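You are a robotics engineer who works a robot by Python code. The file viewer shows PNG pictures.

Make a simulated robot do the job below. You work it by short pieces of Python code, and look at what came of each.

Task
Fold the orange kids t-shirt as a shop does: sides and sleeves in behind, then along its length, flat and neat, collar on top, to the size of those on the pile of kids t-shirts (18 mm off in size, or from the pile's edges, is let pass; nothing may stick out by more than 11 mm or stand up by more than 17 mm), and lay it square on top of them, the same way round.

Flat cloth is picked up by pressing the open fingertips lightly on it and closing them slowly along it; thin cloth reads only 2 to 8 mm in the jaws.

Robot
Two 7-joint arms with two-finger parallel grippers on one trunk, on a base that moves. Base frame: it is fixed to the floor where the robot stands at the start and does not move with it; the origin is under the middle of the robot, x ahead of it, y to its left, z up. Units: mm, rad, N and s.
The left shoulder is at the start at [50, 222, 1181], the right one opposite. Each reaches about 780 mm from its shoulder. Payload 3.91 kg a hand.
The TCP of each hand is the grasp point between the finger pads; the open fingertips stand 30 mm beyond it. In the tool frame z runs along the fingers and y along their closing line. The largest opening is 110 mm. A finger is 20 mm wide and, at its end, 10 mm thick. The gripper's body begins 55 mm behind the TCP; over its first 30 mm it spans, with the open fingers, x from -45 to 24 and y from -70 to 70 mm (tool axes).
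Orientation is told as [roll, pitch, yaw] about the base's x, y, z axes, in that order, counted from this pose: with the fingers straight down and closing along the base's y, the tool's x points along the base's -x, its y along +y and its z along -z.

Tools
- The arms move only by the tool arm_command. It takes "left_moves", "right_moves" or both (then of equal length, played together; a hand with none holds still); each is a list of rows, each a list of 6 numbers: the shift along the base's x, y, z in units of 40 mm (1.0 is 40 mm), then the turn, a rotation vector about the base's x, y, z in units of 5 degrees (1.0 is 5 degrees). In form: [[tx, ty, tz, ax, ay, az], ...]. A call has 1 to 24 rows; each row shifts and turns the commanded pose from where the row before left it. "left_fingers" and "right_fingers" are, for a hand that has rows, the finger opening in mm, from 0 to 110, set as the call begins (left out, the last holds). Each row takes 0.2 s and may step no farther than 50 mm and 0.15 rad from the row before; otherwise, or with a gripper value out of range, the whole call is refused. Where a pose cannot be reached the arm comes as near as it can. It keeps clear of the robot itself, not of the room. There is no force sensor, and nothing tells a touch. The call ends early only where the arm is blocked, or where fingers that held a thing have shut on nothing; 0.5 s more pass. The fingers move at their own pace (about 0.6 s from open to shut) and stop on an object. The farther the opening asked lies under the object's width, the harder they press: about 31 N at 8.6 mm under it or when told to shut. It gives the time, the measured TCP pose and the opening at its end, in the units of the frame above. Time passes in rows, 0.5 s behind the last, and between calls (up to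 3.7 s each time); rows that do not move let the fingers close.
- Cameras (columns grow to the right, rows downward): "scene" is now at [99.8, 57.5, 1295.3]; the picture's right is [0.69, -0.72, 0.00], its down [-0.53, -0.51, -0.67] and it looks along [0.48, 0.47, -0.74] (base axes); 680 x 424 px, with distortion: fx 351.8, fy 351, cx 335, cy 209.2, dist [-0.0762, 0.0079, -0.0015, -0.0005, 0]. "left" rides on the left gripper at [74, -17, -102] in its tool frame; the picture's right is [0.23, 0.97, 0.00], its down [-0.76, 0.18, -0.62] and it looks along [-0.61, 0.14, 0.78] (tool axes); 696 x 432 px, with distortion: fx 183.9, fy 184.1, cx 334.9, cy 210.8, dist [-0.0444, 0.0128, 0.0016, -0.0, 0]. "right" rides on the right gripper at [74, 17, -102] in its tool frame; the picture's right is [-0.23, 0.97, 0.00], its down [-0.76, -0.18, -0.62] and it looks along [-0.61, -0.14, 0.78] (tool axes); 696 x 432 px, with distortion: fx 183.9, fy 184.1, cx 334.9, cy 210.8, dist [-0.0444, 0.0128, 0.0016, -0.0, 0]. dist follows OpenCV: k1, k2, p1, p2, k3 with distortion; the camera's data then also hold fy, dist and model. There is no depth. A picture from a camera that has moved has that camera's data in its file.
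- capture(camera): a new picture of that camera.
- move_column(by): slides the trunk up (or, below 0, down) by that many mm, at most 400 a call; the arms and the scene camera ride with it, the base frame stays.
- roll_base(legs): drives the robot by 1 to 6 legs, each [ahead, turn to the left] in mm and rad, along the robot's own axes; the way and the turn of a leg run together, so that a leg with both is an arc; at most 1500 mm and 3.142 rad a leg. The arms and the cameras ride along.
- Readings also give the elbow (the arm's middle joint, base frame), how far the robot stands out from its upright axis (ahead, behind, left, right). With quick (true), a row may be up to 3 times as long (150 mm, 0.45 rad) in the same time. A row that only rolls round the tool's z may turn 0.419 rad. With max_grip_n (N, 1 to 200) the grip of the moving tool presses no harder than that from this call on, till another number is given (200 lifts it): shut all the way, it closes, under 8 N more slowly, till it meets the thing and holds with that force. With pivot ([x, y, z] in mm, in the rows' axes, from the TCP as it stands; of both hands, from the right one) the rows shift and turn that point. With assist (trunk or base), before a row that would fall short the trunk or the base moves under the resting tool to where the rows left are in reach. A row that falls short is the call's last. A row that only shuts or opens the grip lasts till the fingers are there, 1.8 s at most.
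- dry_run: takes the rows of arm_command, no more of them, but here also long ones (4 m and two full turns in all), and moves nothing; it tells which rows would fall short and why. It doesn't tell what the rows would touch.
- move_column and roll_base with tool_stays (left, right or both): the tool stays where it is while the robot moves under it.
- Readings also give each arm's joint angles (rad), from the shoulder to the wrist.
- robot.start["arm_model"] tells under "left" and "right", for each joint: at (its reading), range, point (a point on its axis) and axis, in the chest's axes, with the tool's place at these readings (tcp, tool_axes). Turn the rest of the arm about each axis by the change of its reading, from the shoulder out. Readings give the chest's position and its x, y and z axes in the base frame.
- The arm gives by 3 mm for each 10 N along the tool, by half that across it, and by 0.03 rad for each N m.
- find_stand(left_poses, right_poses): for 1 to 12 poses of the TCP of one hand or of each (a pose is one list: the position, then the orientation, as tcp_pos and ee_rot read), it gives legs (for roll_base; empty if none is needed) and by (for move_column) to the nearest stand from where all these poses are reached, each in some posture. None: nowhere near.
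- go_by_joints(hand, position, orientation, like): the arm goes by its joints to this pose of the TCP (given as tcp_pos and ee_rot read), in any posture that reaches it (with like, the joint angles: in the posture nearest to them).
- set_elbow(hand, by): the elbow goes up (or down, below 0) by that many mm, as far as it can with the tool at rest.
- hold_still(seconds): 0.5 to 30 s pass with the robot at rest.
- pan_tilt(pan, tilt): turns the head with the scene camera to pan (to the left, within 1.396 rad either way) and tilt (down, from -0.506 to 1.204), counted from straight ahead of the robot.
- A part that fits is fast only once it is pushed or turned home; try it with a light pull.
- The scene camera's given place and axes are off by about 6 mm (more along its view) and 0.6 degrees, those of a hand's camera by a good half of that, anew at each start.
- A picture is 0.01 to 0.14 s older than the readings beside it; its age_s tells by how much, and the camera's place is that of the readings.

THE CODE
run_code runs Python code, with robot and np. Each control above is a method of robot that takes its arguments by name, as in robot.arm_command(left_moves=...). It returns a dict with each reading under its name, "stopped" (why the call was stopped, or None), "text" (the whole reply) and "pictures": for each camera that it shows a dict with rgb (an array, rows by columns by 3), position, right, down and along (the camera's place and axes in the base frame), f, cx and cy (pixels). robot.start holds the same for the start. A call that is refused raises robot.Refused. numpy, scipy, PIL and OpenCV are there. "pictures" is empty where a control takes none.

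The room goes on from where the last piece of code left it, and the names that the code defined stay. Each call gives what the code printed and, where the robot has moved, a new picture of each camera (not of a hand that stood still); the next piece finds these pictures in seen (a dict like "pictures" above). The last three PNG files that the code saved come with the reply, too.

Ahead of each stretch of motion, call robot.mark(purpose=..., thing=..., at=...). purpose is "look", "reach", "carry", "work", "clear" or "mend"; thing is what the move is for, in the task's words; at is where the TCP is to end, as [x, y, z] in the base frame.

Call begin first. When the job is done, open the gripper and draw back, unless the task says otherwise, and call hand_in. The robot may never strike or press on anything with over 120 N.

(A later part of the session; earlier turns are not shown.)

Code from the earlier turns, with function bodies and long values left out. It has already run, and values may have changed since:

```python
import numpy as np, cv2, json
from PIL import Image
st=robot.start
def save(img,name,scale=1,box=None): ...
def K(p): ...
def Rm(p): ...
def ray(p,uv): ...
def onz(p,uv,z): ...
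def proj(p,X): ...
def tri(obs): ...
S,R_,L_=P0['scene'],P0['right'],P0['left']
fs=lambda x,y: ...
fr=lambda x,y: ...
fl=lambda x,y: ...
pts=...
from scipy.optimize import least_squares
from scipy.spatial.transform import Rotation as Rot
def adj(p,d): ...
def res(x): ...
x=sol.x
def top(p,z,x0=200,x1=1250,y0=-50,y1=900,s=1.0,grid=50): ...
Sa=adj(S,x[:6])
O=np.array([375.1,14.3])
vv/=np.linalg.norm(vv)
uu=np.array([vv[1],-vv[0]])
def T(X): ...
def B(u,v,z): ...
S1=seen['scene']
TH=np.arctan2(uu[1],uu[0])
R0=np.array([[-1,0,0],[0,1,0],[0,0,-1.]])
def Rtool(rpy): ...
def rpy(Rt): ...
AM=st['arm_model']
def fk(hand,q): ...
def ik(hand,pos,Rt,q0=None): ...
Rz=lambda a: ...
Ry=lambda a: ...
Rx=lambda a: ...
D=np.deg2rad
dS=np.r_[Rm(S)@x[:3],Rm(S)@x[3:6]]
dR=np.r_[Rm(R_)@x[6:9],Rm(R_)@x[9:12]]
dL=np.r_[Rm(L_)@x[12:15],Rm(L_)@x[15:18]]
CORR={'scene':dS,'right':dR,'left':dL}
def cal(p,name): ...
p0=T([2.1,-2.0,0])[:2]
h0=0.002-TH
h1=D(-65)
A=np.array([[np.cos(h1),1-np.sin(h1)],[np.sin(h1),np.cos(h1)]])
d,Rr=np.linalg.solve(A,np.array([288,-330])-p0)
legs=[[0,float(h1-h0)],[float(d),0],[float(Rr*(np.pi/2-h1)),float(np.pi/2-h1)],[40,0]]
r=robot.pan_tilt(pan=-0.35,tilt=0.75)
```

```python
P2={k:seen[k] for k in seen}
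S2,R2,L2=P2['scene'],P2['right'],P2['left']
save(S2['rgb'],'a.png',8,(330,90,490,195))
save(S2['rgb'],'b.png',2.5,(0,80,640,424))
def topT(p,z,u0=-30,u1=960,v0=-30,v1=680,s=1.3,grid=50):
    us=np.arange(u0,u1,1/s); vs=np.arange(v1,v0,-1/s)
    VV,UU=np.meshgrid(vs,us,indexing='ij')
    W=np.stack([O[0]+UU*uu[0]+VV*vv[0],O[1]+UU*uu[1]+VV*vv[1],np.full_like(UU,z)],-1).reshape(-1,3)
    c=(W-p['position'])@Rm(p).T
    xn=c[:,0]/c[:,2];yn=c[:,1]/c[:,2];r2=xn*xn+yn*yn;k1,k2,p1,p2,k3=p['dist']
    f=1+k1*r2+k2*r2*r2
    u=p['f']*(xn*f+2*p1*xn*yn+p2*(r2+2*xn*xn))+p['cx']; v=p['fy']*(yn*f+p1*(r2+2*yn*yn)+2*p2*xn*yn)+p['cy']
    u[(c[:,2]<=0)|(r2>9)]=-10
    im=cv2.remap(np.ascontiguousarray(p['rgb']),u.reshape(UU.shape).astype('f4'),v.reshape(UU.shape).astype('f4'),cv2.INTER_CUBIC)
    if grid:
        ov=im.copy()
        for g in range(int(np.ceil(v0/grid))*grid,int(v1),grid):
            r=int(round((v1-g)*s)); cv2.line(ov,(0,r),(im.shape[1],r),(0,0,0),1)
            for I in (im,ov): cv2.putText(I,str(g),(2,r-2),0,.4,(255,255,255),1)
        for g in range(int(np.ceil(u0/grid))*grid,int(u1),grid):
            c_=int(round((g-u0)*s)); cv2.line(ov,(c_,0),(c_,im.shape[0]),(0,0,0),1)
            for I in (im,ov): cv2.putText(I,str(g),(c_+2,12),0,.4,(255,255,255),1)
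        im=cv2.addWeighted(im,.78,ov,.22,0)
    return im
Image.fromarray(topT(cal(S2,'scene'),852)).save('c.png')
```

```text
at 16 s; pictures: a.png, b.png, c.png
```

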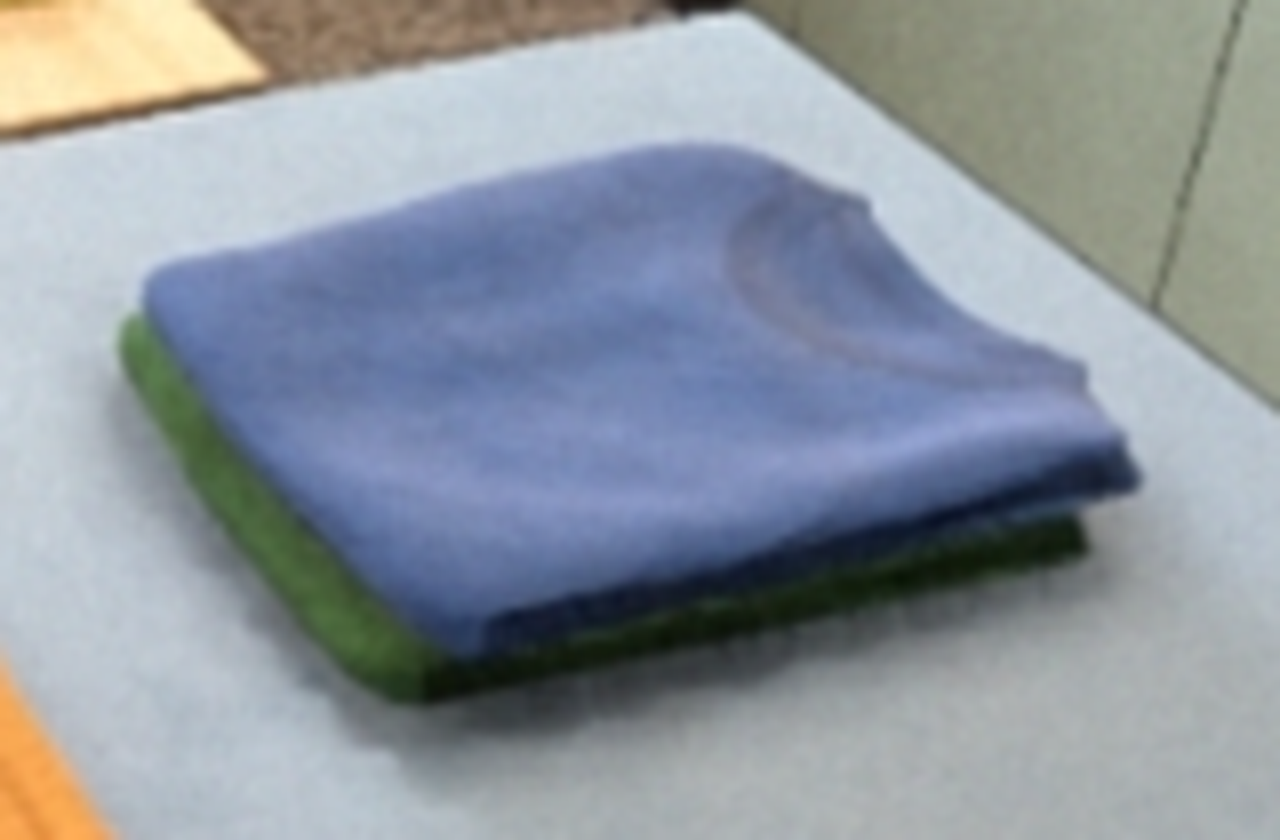

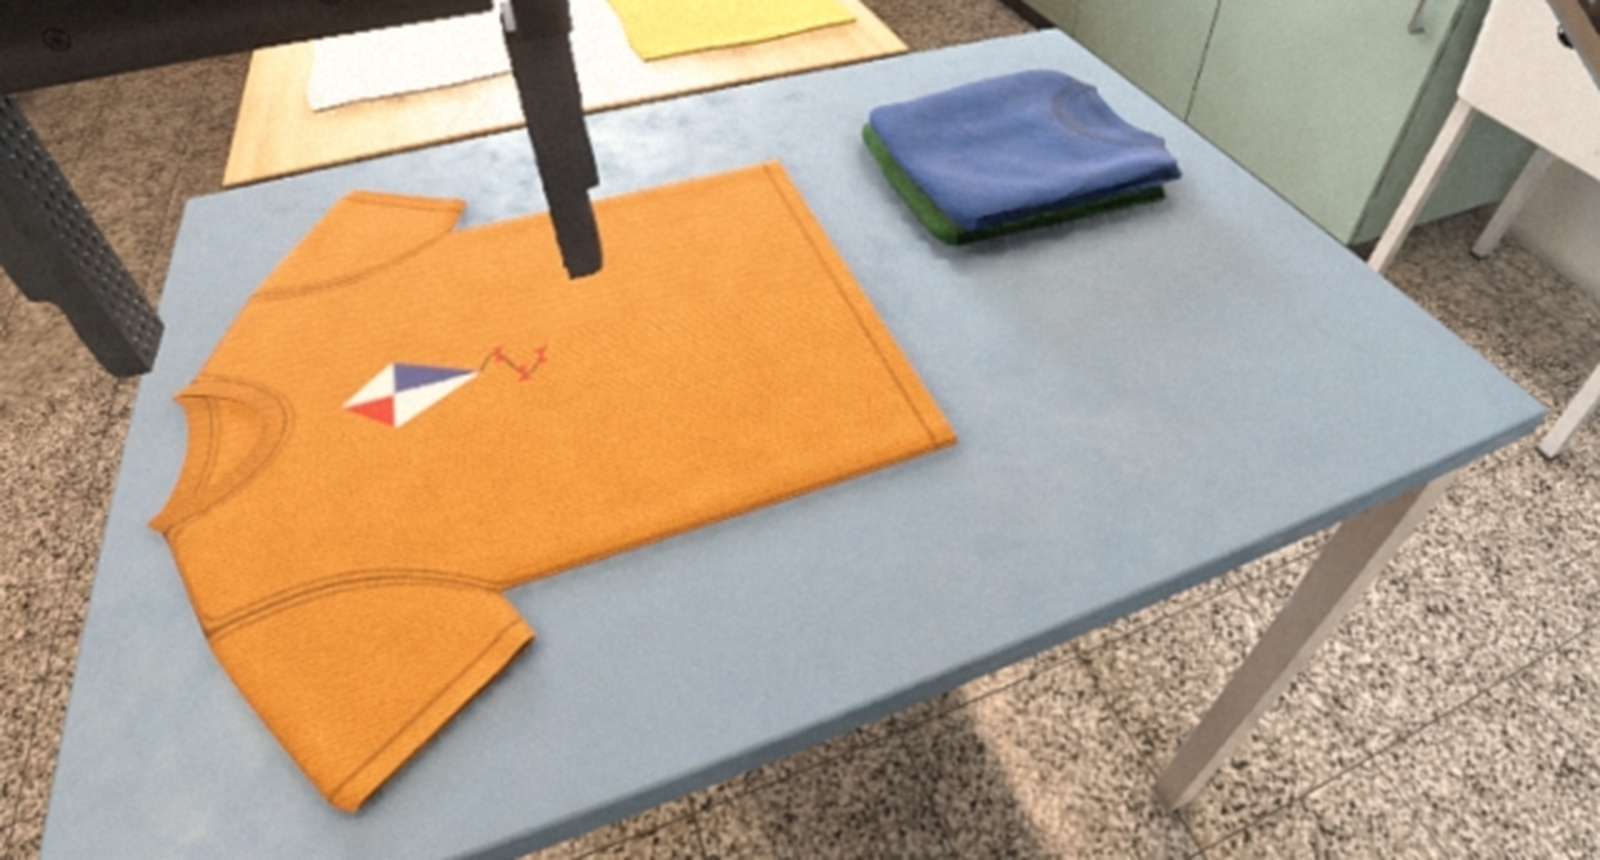

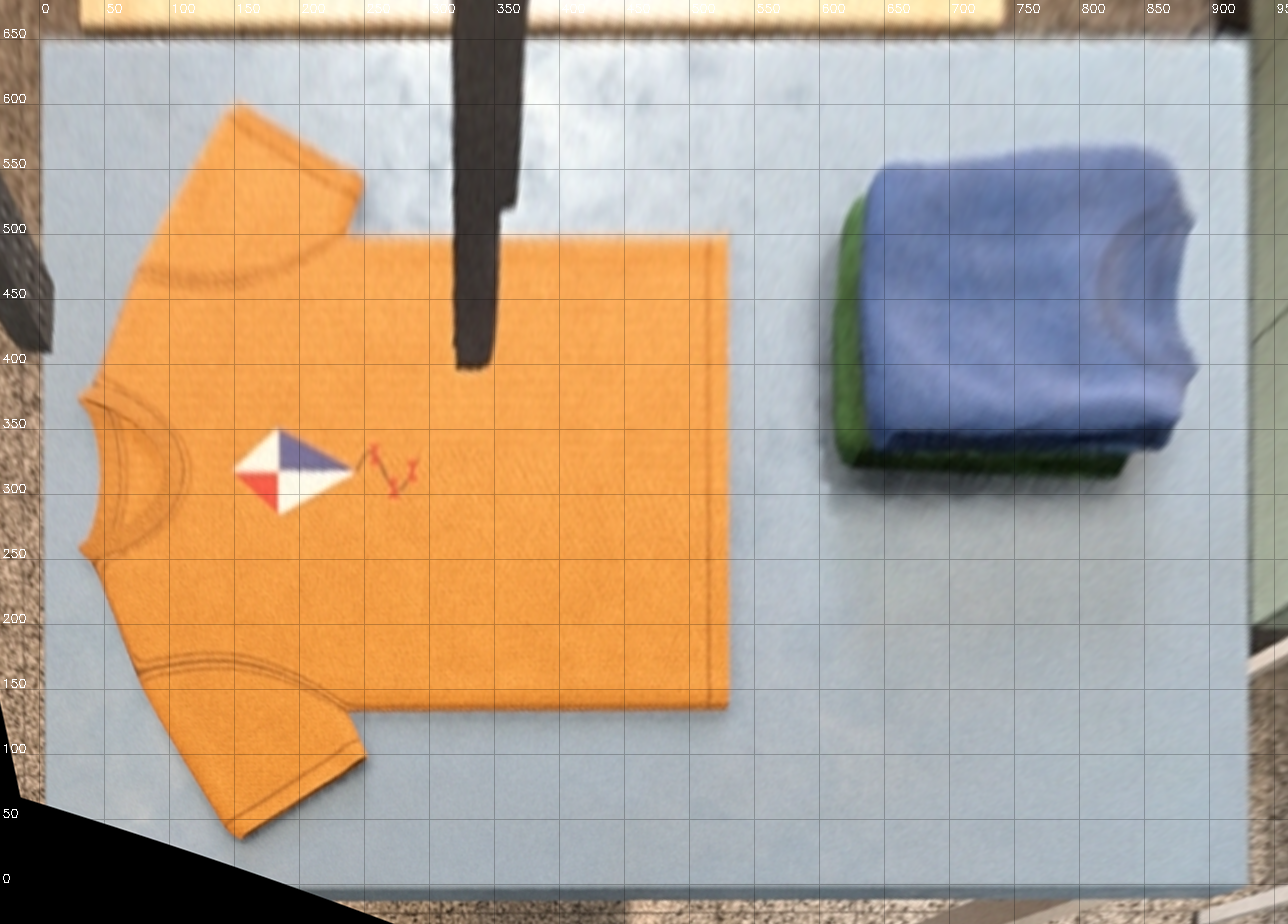

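```python
save(R2['rgb'],'a.png',3.5,(80,30,490,280))
save(L2['rgb'],'b.png',4.5,(0,80,300,300))
save(S2['rgb'],'c.png',6,(40,130,260,424))
```

```text
at 16 s; pictures: a.png, b.png, c.png
```

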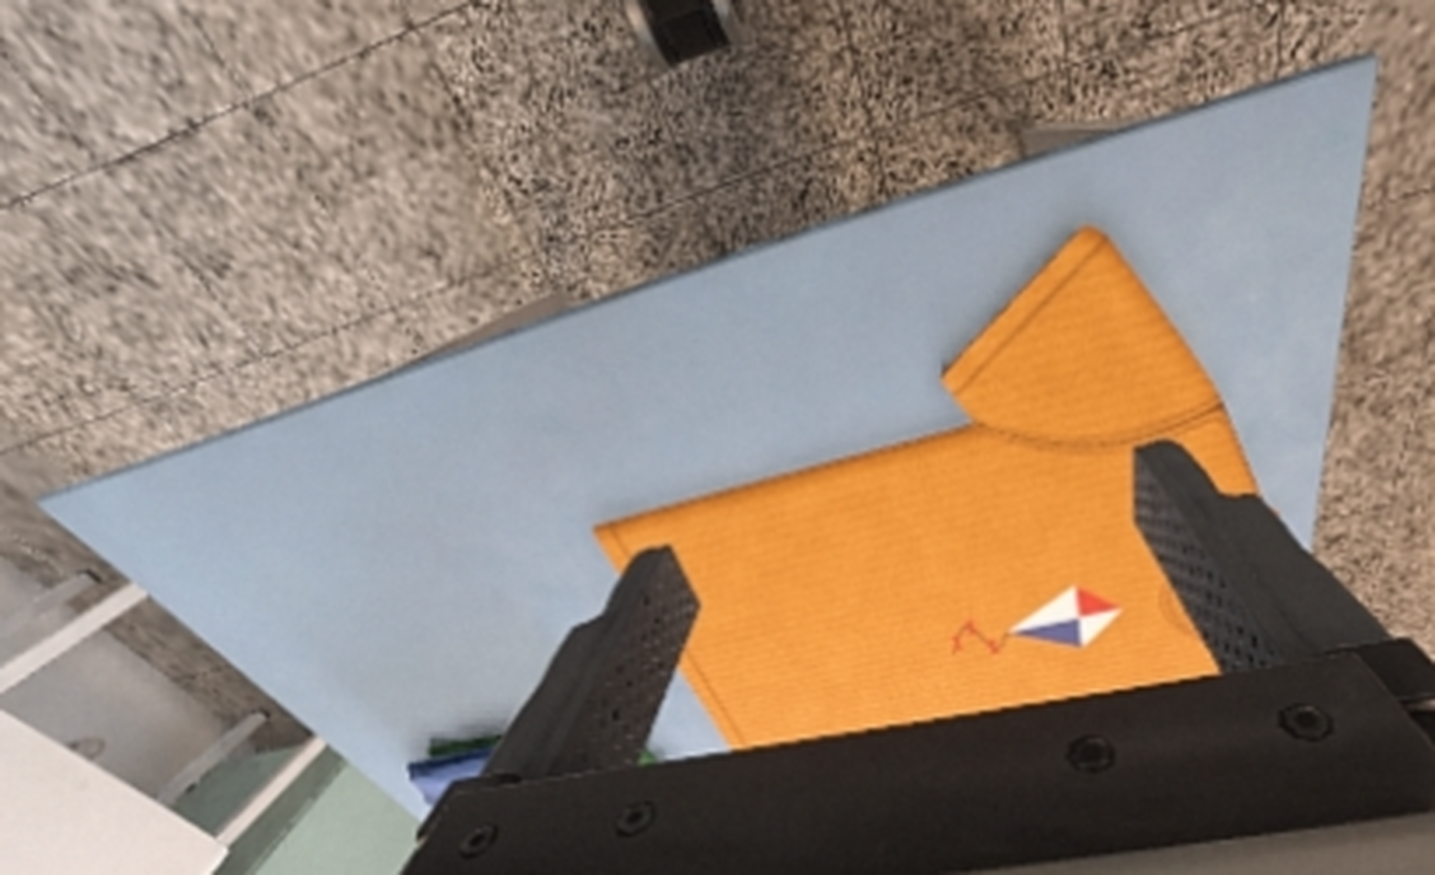

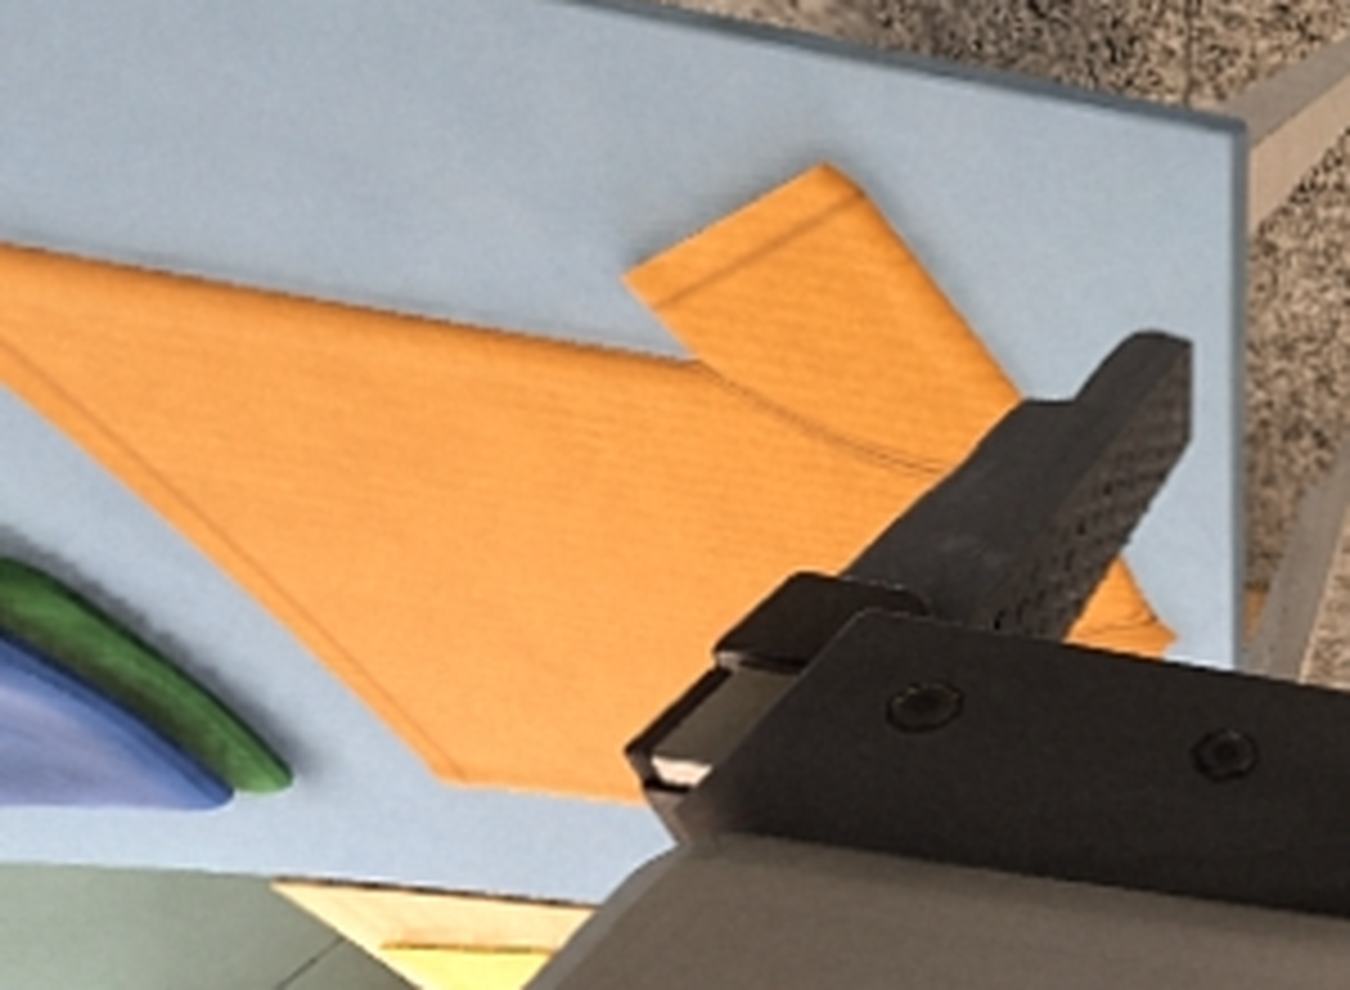

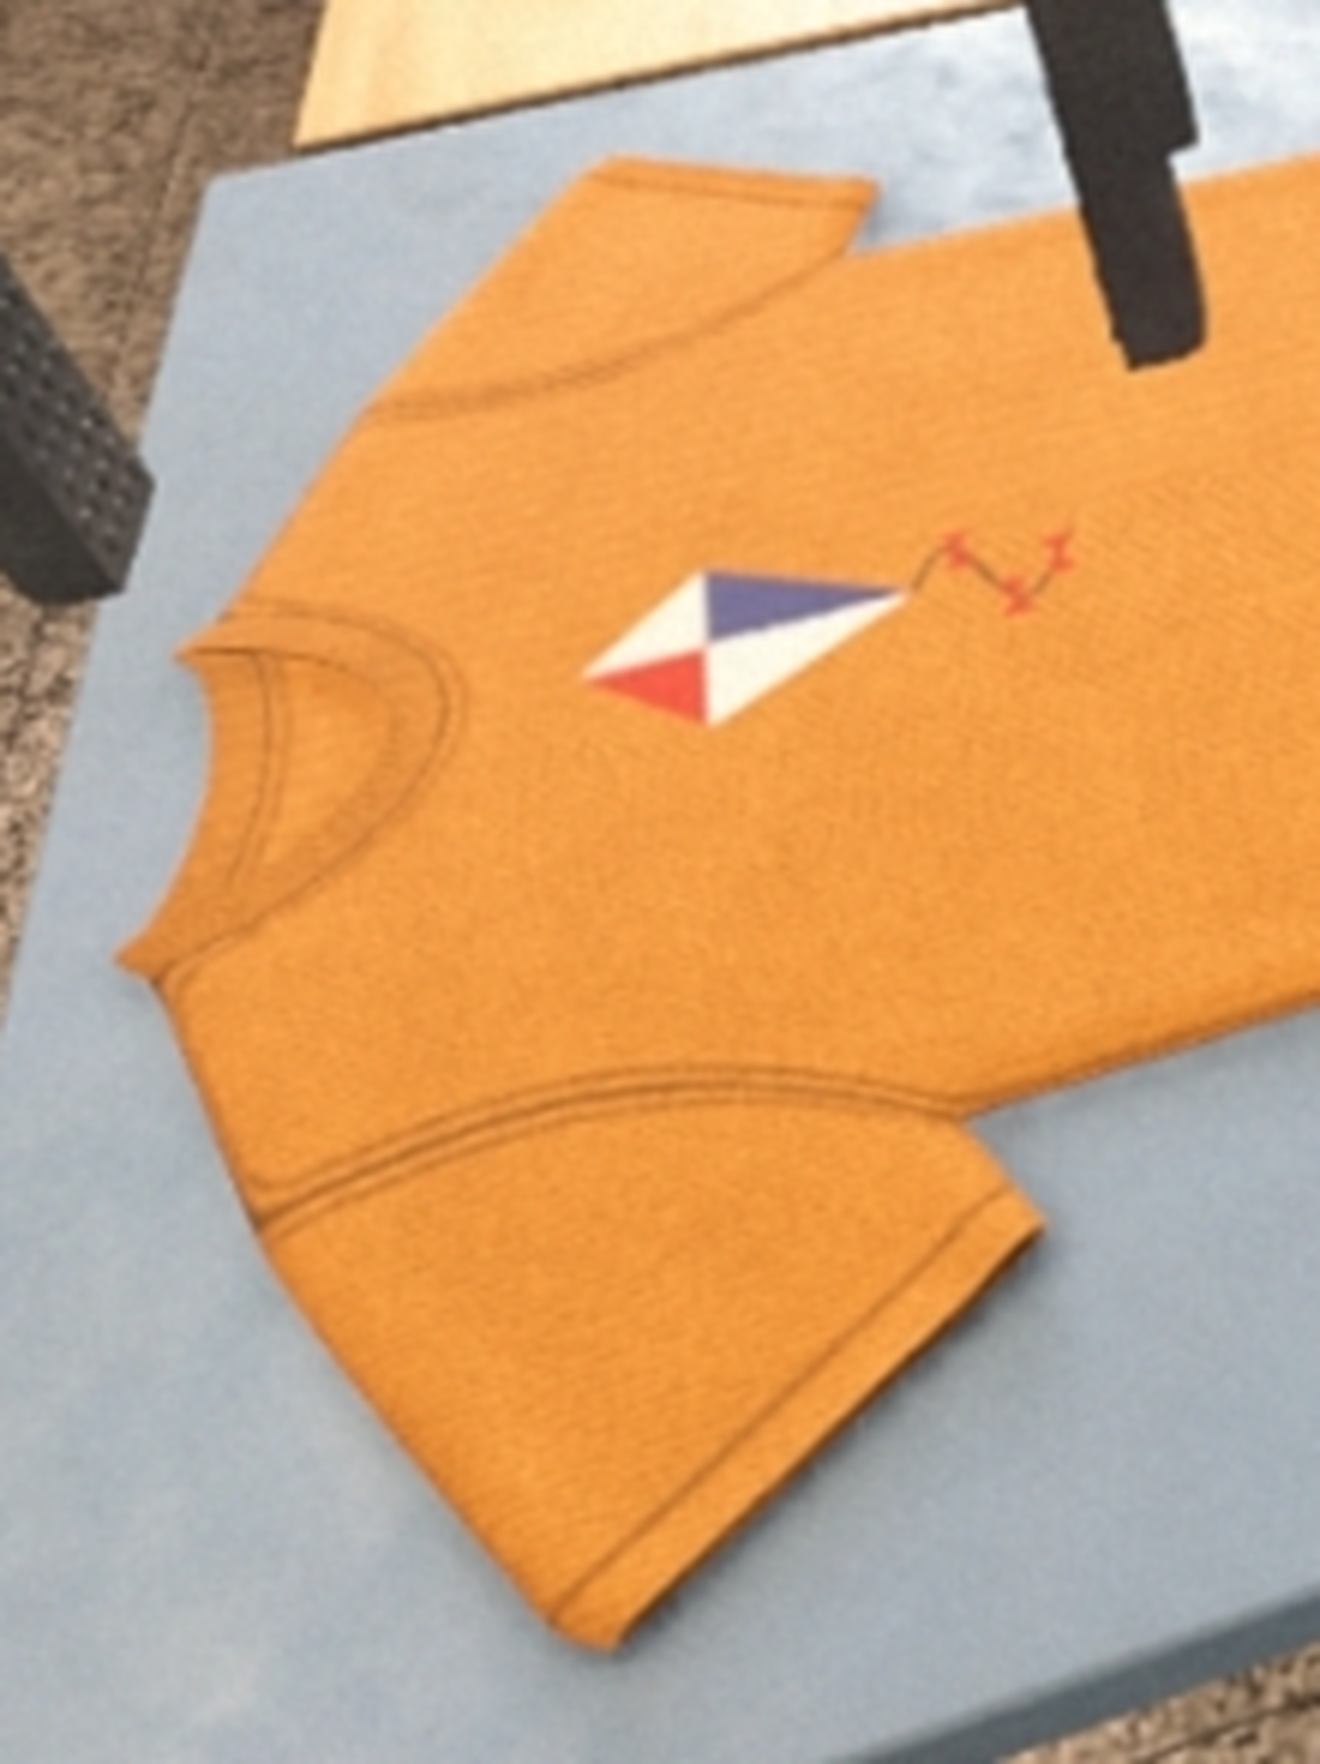

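```python
mk=lambda x0,y0,s:(lambda a,b:(x0+(a+.5)/s-.5,y0+(b+.5)/s-.5))
s6=mk(40,130,6); s25=mk(0,80,2.5); r35=mk(80,30,3.5); l45=mk(0,80,4.5); s8=mk(330,90,8); s9=mk(370,10,9); r12=mk(490,225,12)
NAME={id(S):'scene',id(S1):'scene',id(S2):'scene',id(R_):'right',id(R2):'right',id(L_):'left',id(L2):'left'}
ob={k:list(v) for k,v in pts.items() if k!='pileNL'}
ob['kiteC']+=[(S2,s6(706,645)),(R2,r35(1079,619))]
ob['kiteTop']+=[(S2,s6(579,682)),(R2,r35(1123,609))]
ob['kiteBot']+=[(S2,s6(912,593)),(R2,r35(1007,634))]
ob['kiteL']+=[(S2,s6(704,569)),(R2,r35(1081,648))]
ob['kiteR']+=[(S2,s6(709,729)),(R2,r35(1075,585))]
ob['colL']+=[(S2,s6(174,656))]
ob['colR']+=[(S2,s6(116,962)),(L2,l45(1177,635))]
ob['tabNR']+=[(R2,r35(1376,60)),(L2,l45(1236,131))]
ob['tabNL']+=[(S2,s6(210,181))]
ob['tabFL']+=[(S2,s8(742,9))]
ob['tabFR']=[(S2,s25(1547,410)),(R2,r35(38,500))]
ob['slvR']+=[(S2,s6(612,1650)),(R2,r35(1090,225)),(L2,l45(826,163))]
ob['slvR2']=[(S,fs(1030,590)),(S2,s6(1046,1226)),(R2,r35(943,377)),(L2,l45(622,276))]
ob['slvL']+=[(S2,s6(612,155))]
ob['slvL2']+=[(S2,s6(880,183))]
ob['hemL']+=[(S2,s25(778,160)),(L2,l45(447,784))]
ob['hemR']=[(S,fs(1072,350)),(S2,s25(958,440)),(R2,r35(593,527))]
nm=list(ob)
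def calx(p,d): M=Rm(p).T; return adj(p,np.r_[M@d[:3],M@d[3:]])
ci={'scene':0,'right':1,'left':2}
def res2(x):
    r=[]
    for i in range(3):
        sp,sa=((4,0.007) if i==0 else (2.2,0.004))
        r+=list(x[6*i:6*i+3]/sp)+list(x[6*i+3:6*i+6]/sa)
    cs={id(p):calx(p,x[6*ci[NAME[id(p)]]:][:6]) for p in (S,S2,R_,R2,L_,L2)}
    for j,k in enumerate(nm):
        X=[x[20+2*j],x[21+2*j],x[18] if k.startswith('tab') else x[19]]
        for p,uv in ob[k]: r+=list((proj(cs[id(p)],X)[0]-uv)/(0.4 if k.startswith('kite') else 0.8))
    return np.array(r)
x0=np.r_[np.zeros(18),848,852,np.concatenate([onz(*ob[k][0],850)[:2] for k in nm])]
sol=least_squares(res2,x0,loss='soft_l1',x_scale=np.r_[np.tile([1,1,1,.002,.002,.002],3),np.ones(2+2*len(nm))])
x2=sol.x; print(x2[:18].reshape(3,6).round(4),x2[18:20]); print('rms',sol.fun[18:].std())
cov=np.linalg.inv(sol.jac.T@sol.jac);print('sd z',cov[18,18]**.5,cov[19,19]**.5)
for j,k in enumerate(nm): print(k,T(np.r_[x2[20+2*j:22+2*j],0]).round(1))
CORR={n:x2[6*i:6*i+6] for n,i in ci.items()}
cS,cS2,cR,cR2,cL2=cal(S,'scene'),cal(S2,'scene'),cal(R_,'right'),cal(R2,'right'),cal(L2,'left')
pp={'blue hem near corner':[(cS,s9(940,300)),(cS2,s8(1141,487)),(cR2,r35(408,768))],
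'green hem near corner':[(cS,s9(908,378)),(cS2,s8(1088,548)),(cR2,r35(430,740))],
'green fold near':[(cS,s9(668,612)),(cS2,s8(425,700))],
'blue fold near':[(cS,s9(725,550)),(cS2,s8(478,655))],
'blue fold far':[(cS,s9(148,368)),(cS2,s8(148,285)),(cL2,l45(232,800)),(cR,r12(665,290))],
'green fold far':[(cS,s9(105,432)),(cS2,s8(123,335)),(cL2,l45(290,780)),(cR,r12(648,220))]}
for k,o in pp.items():
    X,e=tri(o); print(k,T(X).round(1),e)
for z in (875,885,895): print(z,[T(onz(cS2,s8(*a),z)).round(0) for a in [(868,201),(1086,365),(1126,437),(760,153),(690,143)]])
```

```text
[[-3.8670e-01 -1.3452e+00  6.8224e+00 -3.5000e-03 -6.4000e-03 -6.5000e-03]
 [-1.7480e-01  9.4990e-01 -1.7687e+00  4.0000e-04 -5.3000e-03 -4.5000e-03]
 [-3.1970e-01  3.4580e-01  2.1121e+00  2.6000e-03 -1.5000e-03 -1.2300e-02]] [844.29214545 850.90816159]
rms 0.7277715538037883
sd z 2.414549126471542 2.1942203686796913
kiteC [185.1 316.    0. ]
kiteTop [149.2 315.    0. ]
kiteBot [244.7 315.4   0. ]
kiteL [185.1 348.4   0. ]
kiteR [185.6 281.7   0. ]
colL [ 30.3 371.9   0. ]
colR [ 30.6 256.4   0. ]
tabNR [ 3.7 -2.5  0. ]
tabNL [  0.7 654.    0. ]
slvR [153.6  34.8   0. ]
slvL [149.5 594.3   0. ]
slvL2 [252.  538.4   0. ]
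hemL [529.6 496.5   0. ]
tabFL [937.6 661.4   0. ]
tabFR [939.6   1.9   0. ]
slvR2 [252.8  97.    0. ]
hemR [530.7 135.9   0. ]
blue hem near corner [842.  313.6 871.6] [1.0, 1.3, 2.2]
green hem near corner [830.9 312.8 847.9] [1.5, 4.1, 5.3]
green fold near [628.3 324.7 848.4] [0.1, 0.1]
blue fold near [636.1 314.6 867.5] [0.4, 0.4]
blue fold far [623.  496.1 880. ] [1.1, 0.2, 4.8, 4.0]
green fold far [620.6 506.1 858.8] [0.5, 1.1, 4.7, 5.2]
875 [array([858., 471., 875.]), array([862., 365., 875.]), array([848., 330., 875.]), array([843., 510., 875.]), array([826., 524., 875.])]
885 [array([845., 456., 885.]), array([849., 353., 885.]), array([836., 318., 885.]), array([831., 494., 885.]), array([814., 508., 885.])]
895 [array([833., 440., 895.]), array([836., 340., 895.]), array([824., 306., 895.]), array([819., 478., 895.]), array([802., 491., 895.])]
at 16 s; pictures: none, as the robot has not moved
```

```python
from scipy.spatial.transform import Slerp
from scipy.interpolate import PchipInterpolator
RT=Rz(TH)
last={}
def upd(r):
    global last
    last=r
    if r.get('stopped'): print('STOPPED:',r['stopped'])
    for ln in r['text'].split('\n'):
        if ln.split(':')[0] not in r and not ln.startswith('at '): print('  >>',ln)
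    return r
def cur(h): return T(last[h+'_tcp_pos']), RT.T@Rtool(last[h+'_ee_rot'])
def ori(psi,tv=0,tu=0):
    "yaw psi; fingers lean toward +v by tv and toward +u by tu (deg), table frame"
    return Rx(D(tv))@Ry(-D(tu))@Rz(D(psi))@R0
def show():
    for h in('left','right'):
        p,Rr=cur(h); print(h,p.round(1),'z',Rr[:,2].round(2),'x',Rr[:,0].round(2),'w',last[h+'_grip_width'],'q',np.round(last[h+'_joint angles'],2),'el',T(last[h+'_elbow']).round(0))
    b=last['robot x, y, heading']; print('base',T(b[:2]).round(1),round(np.rad2deg(b[2]-TH),1),'chest z',last['chest position'][2],'t',last['t'])
def plan(L=None,R=None,step=35,astep=0.12,n=None,start=None,ease=True):
    W={}
    for h,w in(('left',L),('right',R)):
        if w is None: continue
        p,Rr=(start or {}).get(h) or cur(h); ps=[p];Rs=[Rr]
        for a,b in w: ps.append(np.array(a,float)); Rs.append(Rs[-1] if b is None else b)
        W[h]=(np.array(ps),Rot.from_matrix(np.array(Rs)))
    m=len(next(iter(W.values()))[0])-1
    seg=[max(max(np.linalg.norm(ps[i+1]-ps[i])/step,(Rs[i+1]*Rs[i].inv()).magnitude()/astep,1e-3) for ps,Rs in W.values()) for i in range(m)]
    ts=np.r_[0,np.cumsum(seg)]
    N=n or max(1,int(np.ceil(ts[-1]*(1.18 if ease else 1))))
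    s=np.linspace(0,1,N+1)
    if ease and N>=4:
        w=np.ones(N); w[0]=w[-1]=.45
        if N>=8: w[1]=w[-2]=.85
        s=np.r_[0,np.cumsum(w)]/w.sum()
    tt=np.clip(s*ts[-1],0,ts[-1]); out={}
    for h,(ps,Rs) in W.items():
        P=PchipInterpolator(ts,ps)(tt); Q=Slerp(ts,Rs)(tt)
        dp=np.diff(P,axis=0)@RT.T/40; dr=(Q[1:]*Q[:-1].inv()).as_rotvec()@RT.T/D(5)
        out[h+'_moves']=np.c_[dp,dr].round(5).tolist()
    return out
def dry(rows):
    N=len(next(iter(rows.values())))
    if N>24:
        k=int(np.ceil(N/24)); rr={}
        for h,v in rows.items():
            v=np.array(v); o=[]
            for i in range(0,N,k):
                Q=Rot.identity()
                for a in v[i:i+k]: Q=Rot.from_rotvec(a[3:]*D(5))*Q
                o.append(list(v[i:i+k,:3].sum(0))+list(Q.as_rotvec()/D(5)))
            rr[h]=np.array(o).tolist()
        rows=rr
    t=robot.dry_run(**rows)['text']; print('dry(%d):'%N,t); return t.startswith('every row')
def run(rows,lf=None,rf=None,**kw):
    N=len(next(iter(rows.values()))); k=int(np.ceil(N/24)); c=int(np.ceil(N/k))
    for i in range(0,N,c):
        a={h:v[i:i+c] for h,v in rows.items()}
        if i==0:
            if lf is not None: a['left_fingers']=lf
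            if rf is not None: a['right_fingers']=rf
        r=upd(robot.arm_command(**a,**kw))
        if r.get('stopped') or 'short' in r['text']: break
    return r
def mark(purpose,thing,p): robot.mark(purpose=purpose,thing=thing,at=[round(float(a),1) for a in B(*p)])
SH="orange kids t-shirt"
mark("reach",SH,(516,418,880))
b=r['robot x, y, heading']
upd(robot.roll_base(legs=[[108,float(np.pi/2+TH-b[2])]])); show()
rows=plan(L=[((30,300,1040),ori(35))],R=[((505,325,1095),ori(105))],step=40,astep=.12)
if dry(rows): run(rows,lf=50,rf=110); show()
```

```text
left [-111.    89.  1089.8] z [-0.01  0.   -1.  ] x [-0. -1. -0.] w 109.9 q [ 0.58  1.94 -0.4   2.17  1.93 -1.57  0.43] el [-213. -180. 1274.]
right [ 258.7  146.5 1170.3] z [ 0.  0. -1.] x [-0. -1. -0.] w 109.9 q [ 2.04  0.17 -1.48  1.66 -1.09  1.69 -1.6 ] el [ 543.  119. 1317.]
base [ 286.1 -188.1] 89.7 chest z 1181.0 t 17.2
dry(10): every row is in reach
left [  30.2  299.7 1039.6] z [ 0.  0. -1.] x [-0.82 -0.57 -0.  ] w 49.7 q [-0.91  2.48  0.71  1.56  2.12 -1.22 -0.39] el [-105.   61. 1319.]
right [ 505.5  325.7 1094.5] z [-0. -0. -1.] x [ 0.26 -0.97  0.  ] w 109.9 q [ 1.8   0.65 -1.59  1.35 -1.41  1.72 -2.69] el [ 676.   98. 1237.]
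base [ 286.  -187.7] 89.7 chest z 1181.7 t 19.9
at 20 s; pictures: scene, right, left
```

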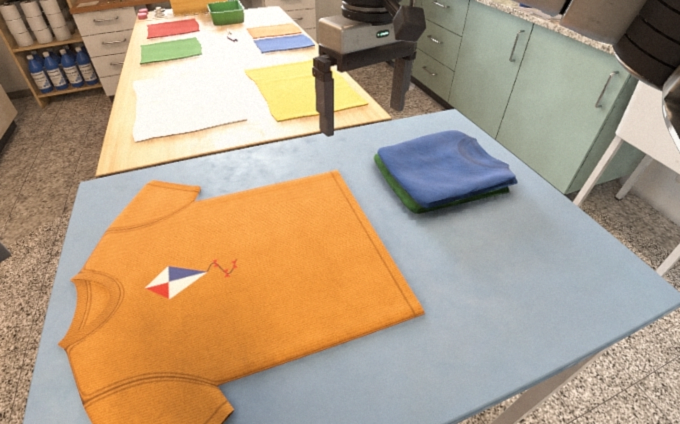

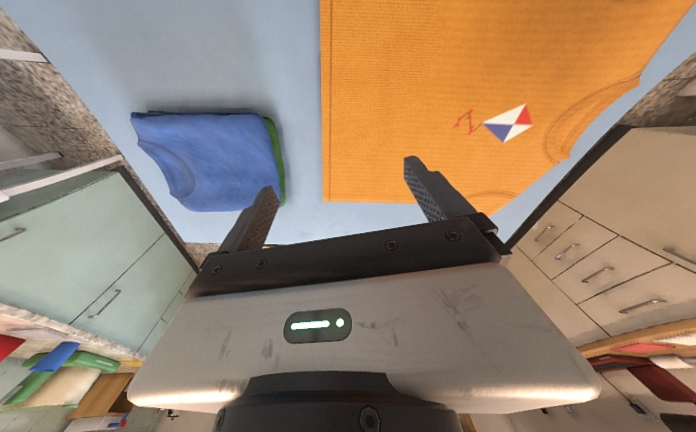

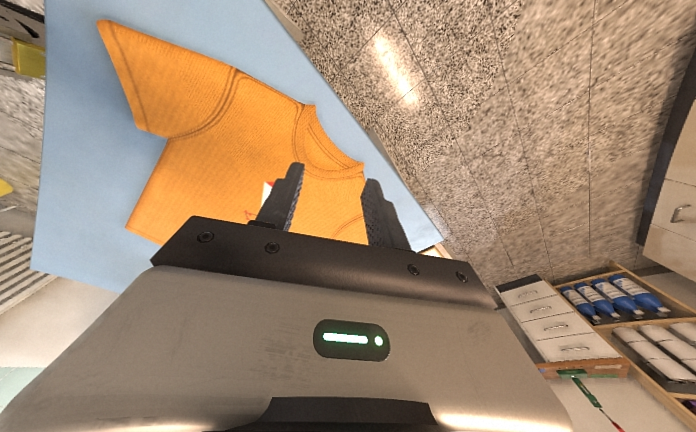

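```python
P3=dict(seen); S3,R3,L3=P3['scene'],P3['right'],P3['left']
cS3,cR3,cL3=cal(S3,'scene'),cal(R3,'right'),cal(L3,'left')
print(T(cR3['position']),T(cS3['position']))
save(R3['rgb'],'a.png',8,(120,95,300,225))
save(S3['rgb'],'b.png',8,(360,115,530,225))
ims=[topT(c,878,u0=580,u1=900,v0=270,v1=560,s=2.2,grid=20) for c in (cR3,cS3,cS,cL2)]
Image.fromarray(np.vstack([np.hstack(ims[:2]),np.hstack(ims[2:])])).save('c.png')
```

```text
[ 508.07187931  249.93531725 1198.87576297] [ 321.21191682  -65.83223466 1299.4309382 ]
at 20 s; pictures: a.png, b.png, c.png
```

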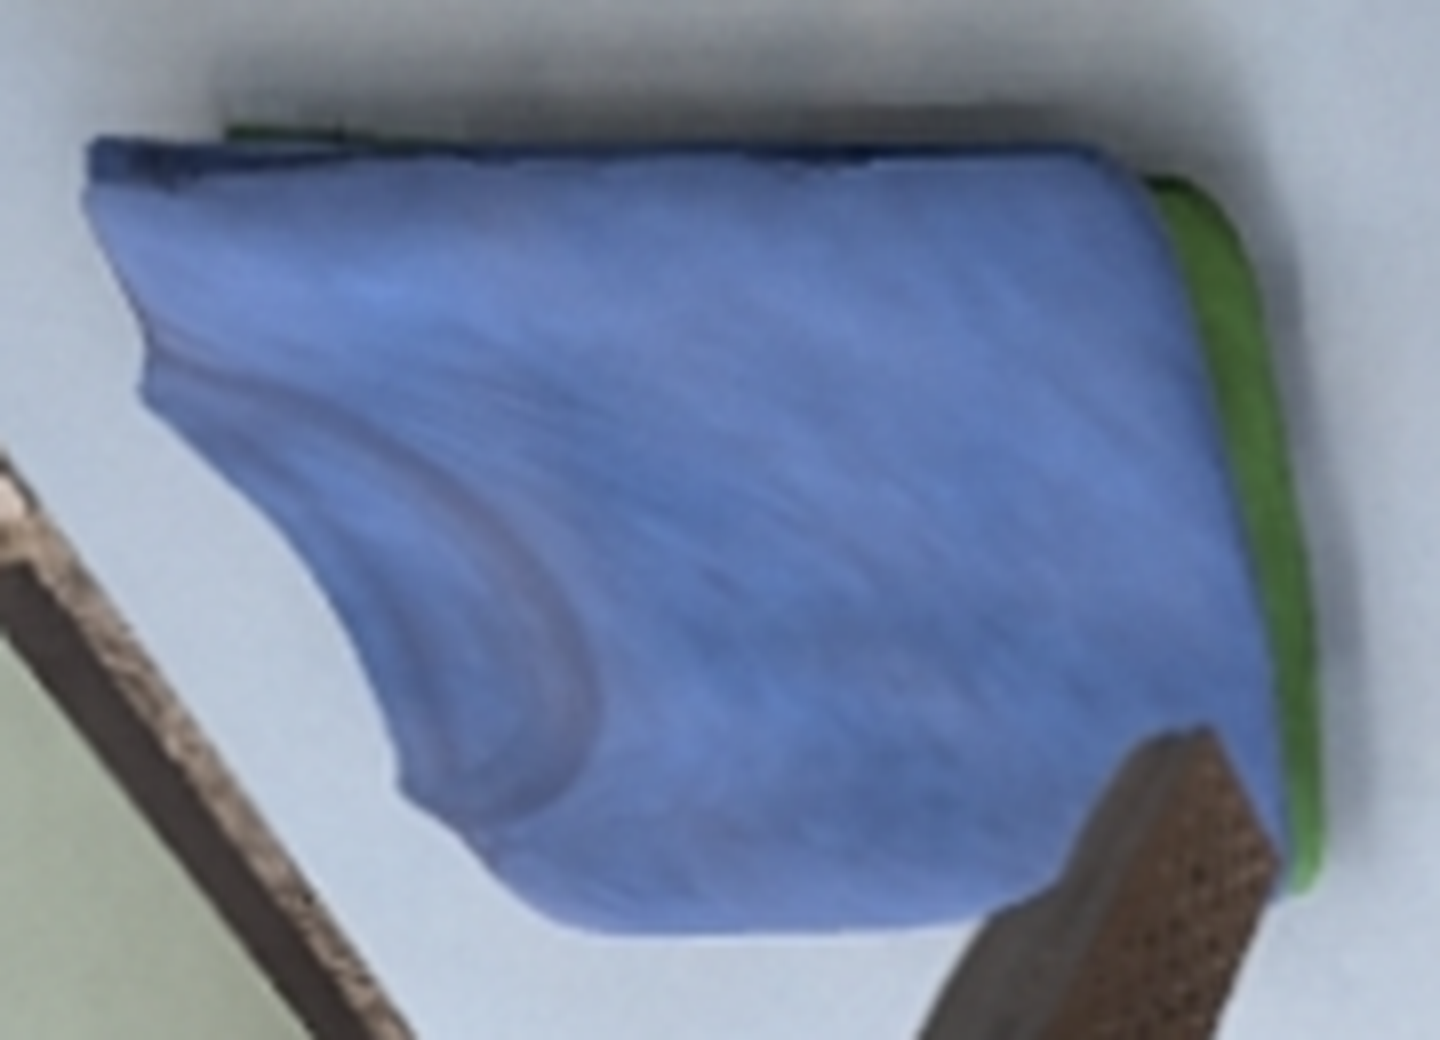

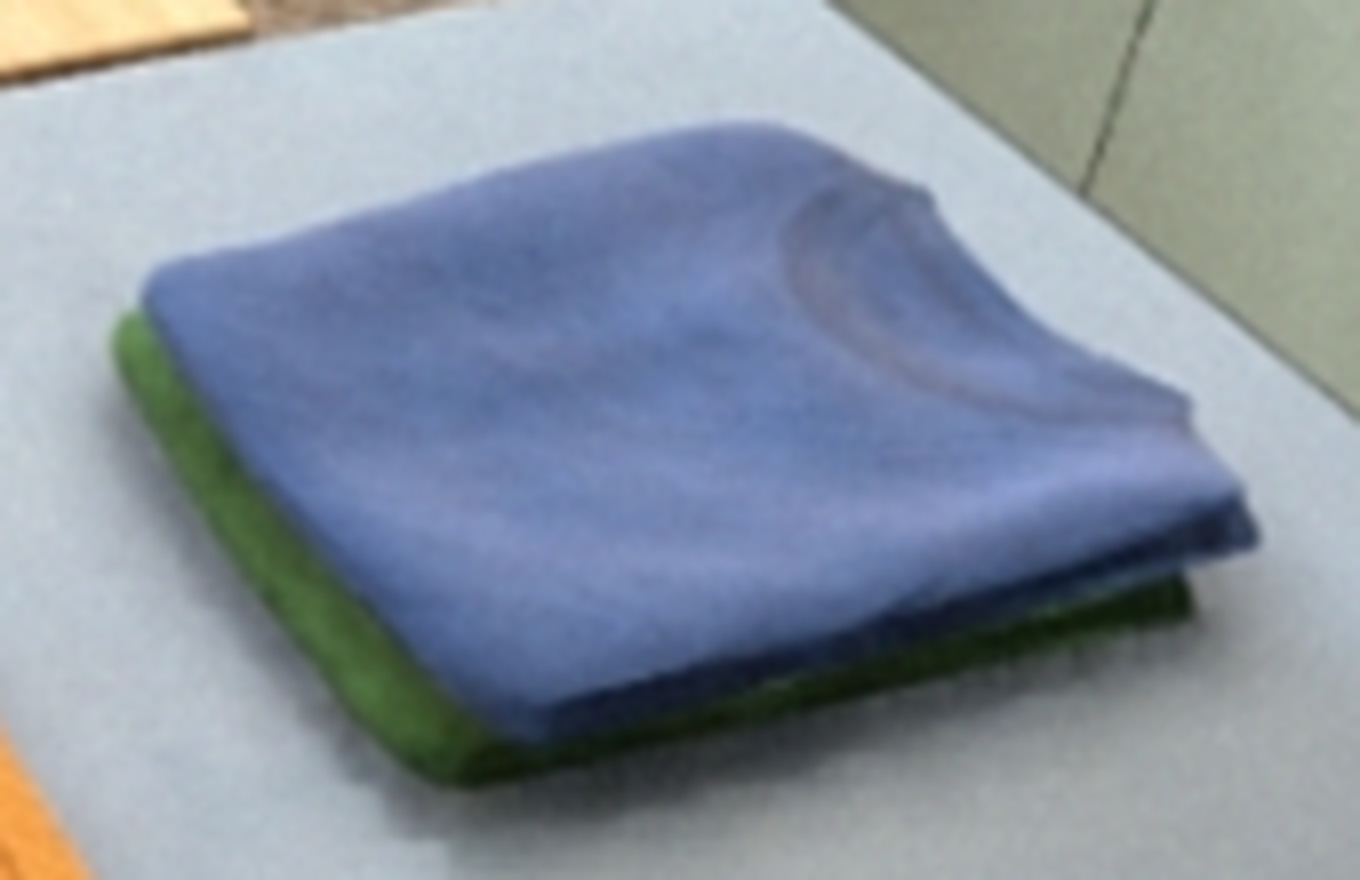

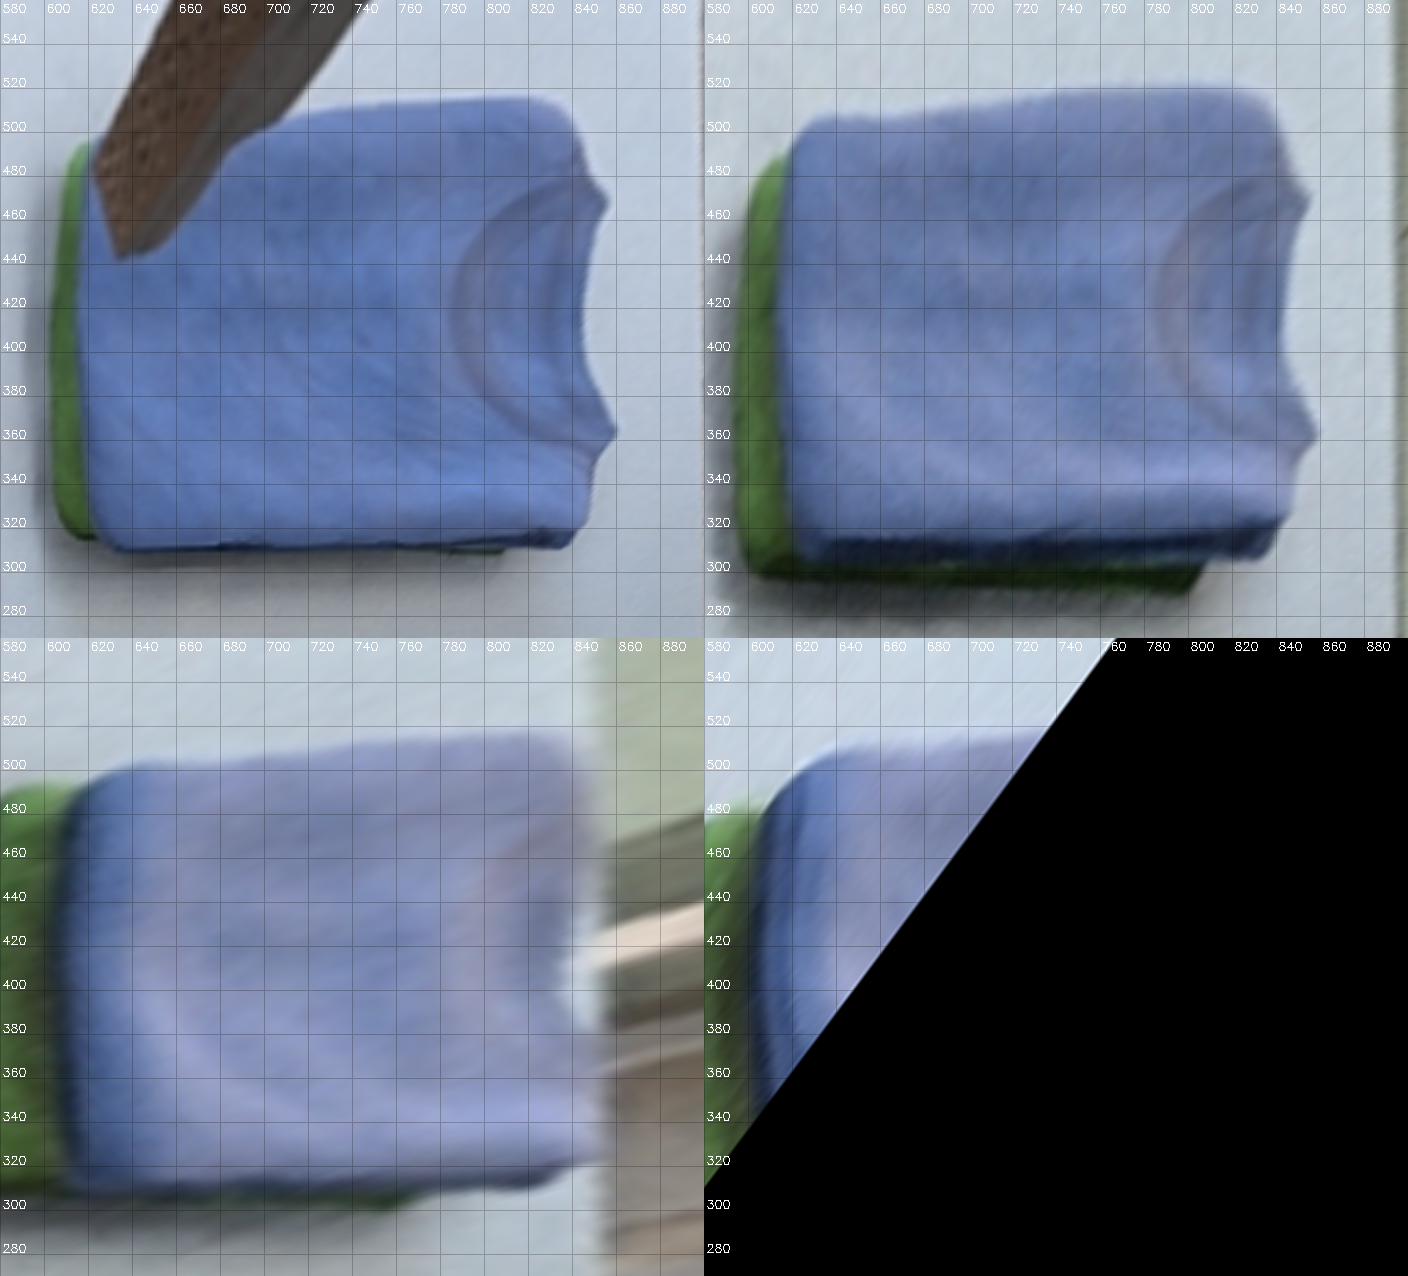

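```python
def longrows(L=None,R=None):
    out={}
    for h,w in(('left',L),('right',R)):
        if w is None: continue
        p,Rr=cur(h); rows=[]
        for a,b in w:
            a=np.array(a,float); b=Rr if b is None else b
            rows.append(np.r_[RT@(a-p)/40,RT@Rot.from_matrix(b@Rr.T).as_rotvec()/D(5)].tolist()); p,Rr=a,b
        out[h+'_moves']=rows
    return out
way=[(419,930,0),(419,876,0),(430,1000,10),(450,1150,30),(480,1280,45),(490,1200,45),(350,1050,45),(200,890,45)]
Lw=[((72,v,z),ori(0,t)) for v,z,t in way]; Rw=[((516,v,z),ori(0,t)) for v,z,t in way]
dry(longrows(L=Lw)); dry(longrows(R=Rw))
def chest():
    return np.array(last['chest position'],float), np.array(last['chest axes']).T
def ikT(h,p,Rr,q0,base=None):
    if base is None: c,Rc=chest()
    else: c,Rc=B(base[0],base[1],base[3] if len(base)>3 else 1181),RT@Rz(D(base[2]))
    q,e=ik(h,Rc.T@(B(*p)-c),Rc.T@RT@Rr,q0); P=fk(h,q)[2]
    return q,e,T(c+Rc@P[3])
for h,Wp,q in(('left',Lw,[1.3,.6,-1.2,.9,1.9,-1.3,-1.2]),('left',Lw,[1.3,.6,-1.2,.9,-1.2,1.3,1.9]),('right',Rw,last['right_joint angles'])):
    print(h)
    for p,Rr in Wp:
        q,e,el=ikT(h,p,Rr,q); print(p,q.round(2),round(e,1),el.round(0))
```

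```text
dry(8): left hand would fall short: row 1, 2, 3, 4, 5, 6 (row 1: joint 1, 2 at its end (1 is at the shoulder); short by 104.0 mm and 0.384 rad; another posture of the arm reaches the last pose; with assist the robot looks for a place from which the rows are in reach)
dry(8): right hand would fall short: row 8 (row 8: joint 5 at its end (1 is at the shoulder); short by 24.0 mm and 0.017 rad; another posture of the arm reaches the last pose; with assist the robot looks for a place from which the rows are in reach)
left
(72, 419, 930) [ 1.45  0.34 -1.55  0.7   1.51 -1.48 -1.21] 0.0 [ -12.  144. 1149.]
(72, 419, 876) [ 1.36  0.28 -1.56  0.58  1.5  -1.38 -1.26] 0.0 [   5.  144. 1122.]
(72, 430, 1000) [ 1.56  0.46 -1.52  0.95  1.45 -1.45 -1.07] 0.0 [ -47.  134. 1180.]
(72, 450, 1150) [ 1.77  0.55 -1.46  1.14  1.34 -1.41 -0.97] 0.0 [ -71.  117. 1236.]
(72, 480, 1280) [ 1.95  0.45 -1.41  0.94  1.28 -1.34 -1.07] 0.0 [ -44.  115. 1286.]
(72, 490, 1200) [ 1.81  0.53 -1.46  1.1   1.21 -1.22 -0.96] 0.0 [ -66.  117. 1247.]
(72, 350, 1050) [ 1.55  0.95 -1.54  1.97  0.87 -1.21 -0.42] 0.0 [-163.   48. 1179.]
(72, 200, 890) [ 1.1   1.12 -1.77  2.36  0.15 -1.22  0.04] 0.0 [-192.  -11. 1112.]
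left
(72, 419, 930) [ 1.46  0.34 -1.57  0.7  -1.61  1.47  1.94] 0.0 [ -11.  144. 1150.]
(72, 419, 876) [ 1.37  0.28 -1.58  0.58 -1.63  1.37  1.88] 0.0 [   5.  144. 1123.]
(72, 430, 1000) [ 1.57  0.46 -1.54  0.95 -1.67  1.44  2.07] 0.0 [ -47.  134. 1181.]
(72, 450, 1150) [ 1.78  0.55 -1.48  1.14 -1.79  1.4   2.17] 0.0 [ -71.  116. 1238.]
(72, 480, 1280) [ 1.95  0.45 -1.43  0.94 -1.84  1.33  2.07] 0.0 [ -44.  114. 1288.]
(72, 490, 1200) [ 1.82  0.53 -1.47  1.1  -1.92  1.21  2.18] 0.0 [ -66.  117. 1249.]
(72, 350, 1050) [ 1.57  0.95 -1.56  1.97 -2.27  1.2   2.73] 0.0 [-163.   48. 1181.]
(72, 200, 890) [ 0.87  1.13 -1.43  2.35 -2.84  1.23  2.98] 15.7 [-194.  -29. 1091.]
right
(516, 419, 930) [ 1.5   0.33 -1.69  0.66 -1.5   1.43 -1.24] 0.0 [ 590.  142. 1159.]
(516, 419, 876) [ 1.4   0.27 -1.7   0.54 -1.51  1.34 -1.3 ] 0.0 [ 572.  143. 1130.]
(516, 430, 1000) [ 1.62  0.46 -1.67  0.93 -1.57  1.38 -1.1 ] 0.0 [ 627.  130. 1194.]
(516, 450, 1150) [ 1.85  0.56 -1.61  1.12 -1.69  1.33 -0.99] 0.0 [ 653.  108. 1254.]
(516, 480, 1280) [ 2.01  0.46 -1.56  0.92 -1.74  1.27 -1.09] 0.0 [ 626.  105. 1299.]
(516, 490, 1200) [ 1.88  0.53 -1.6   1.08 -1.81  1.14 -0.97] 0.0 [ 647.  108. 1263.]
(516, 350, 1050) [ 1.67  0.96 -1.68  1.96 -2.24  1.13 -0.4 ] 0.0 [ 745.   40. 1198.]
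(516, 200, 890) [ 0.98  1.16 -1.56  2.34 -2.84  1.19 -0.12] 14.5 [ 777.  -31. 1106.]
at 20 s; pictures: scene
```

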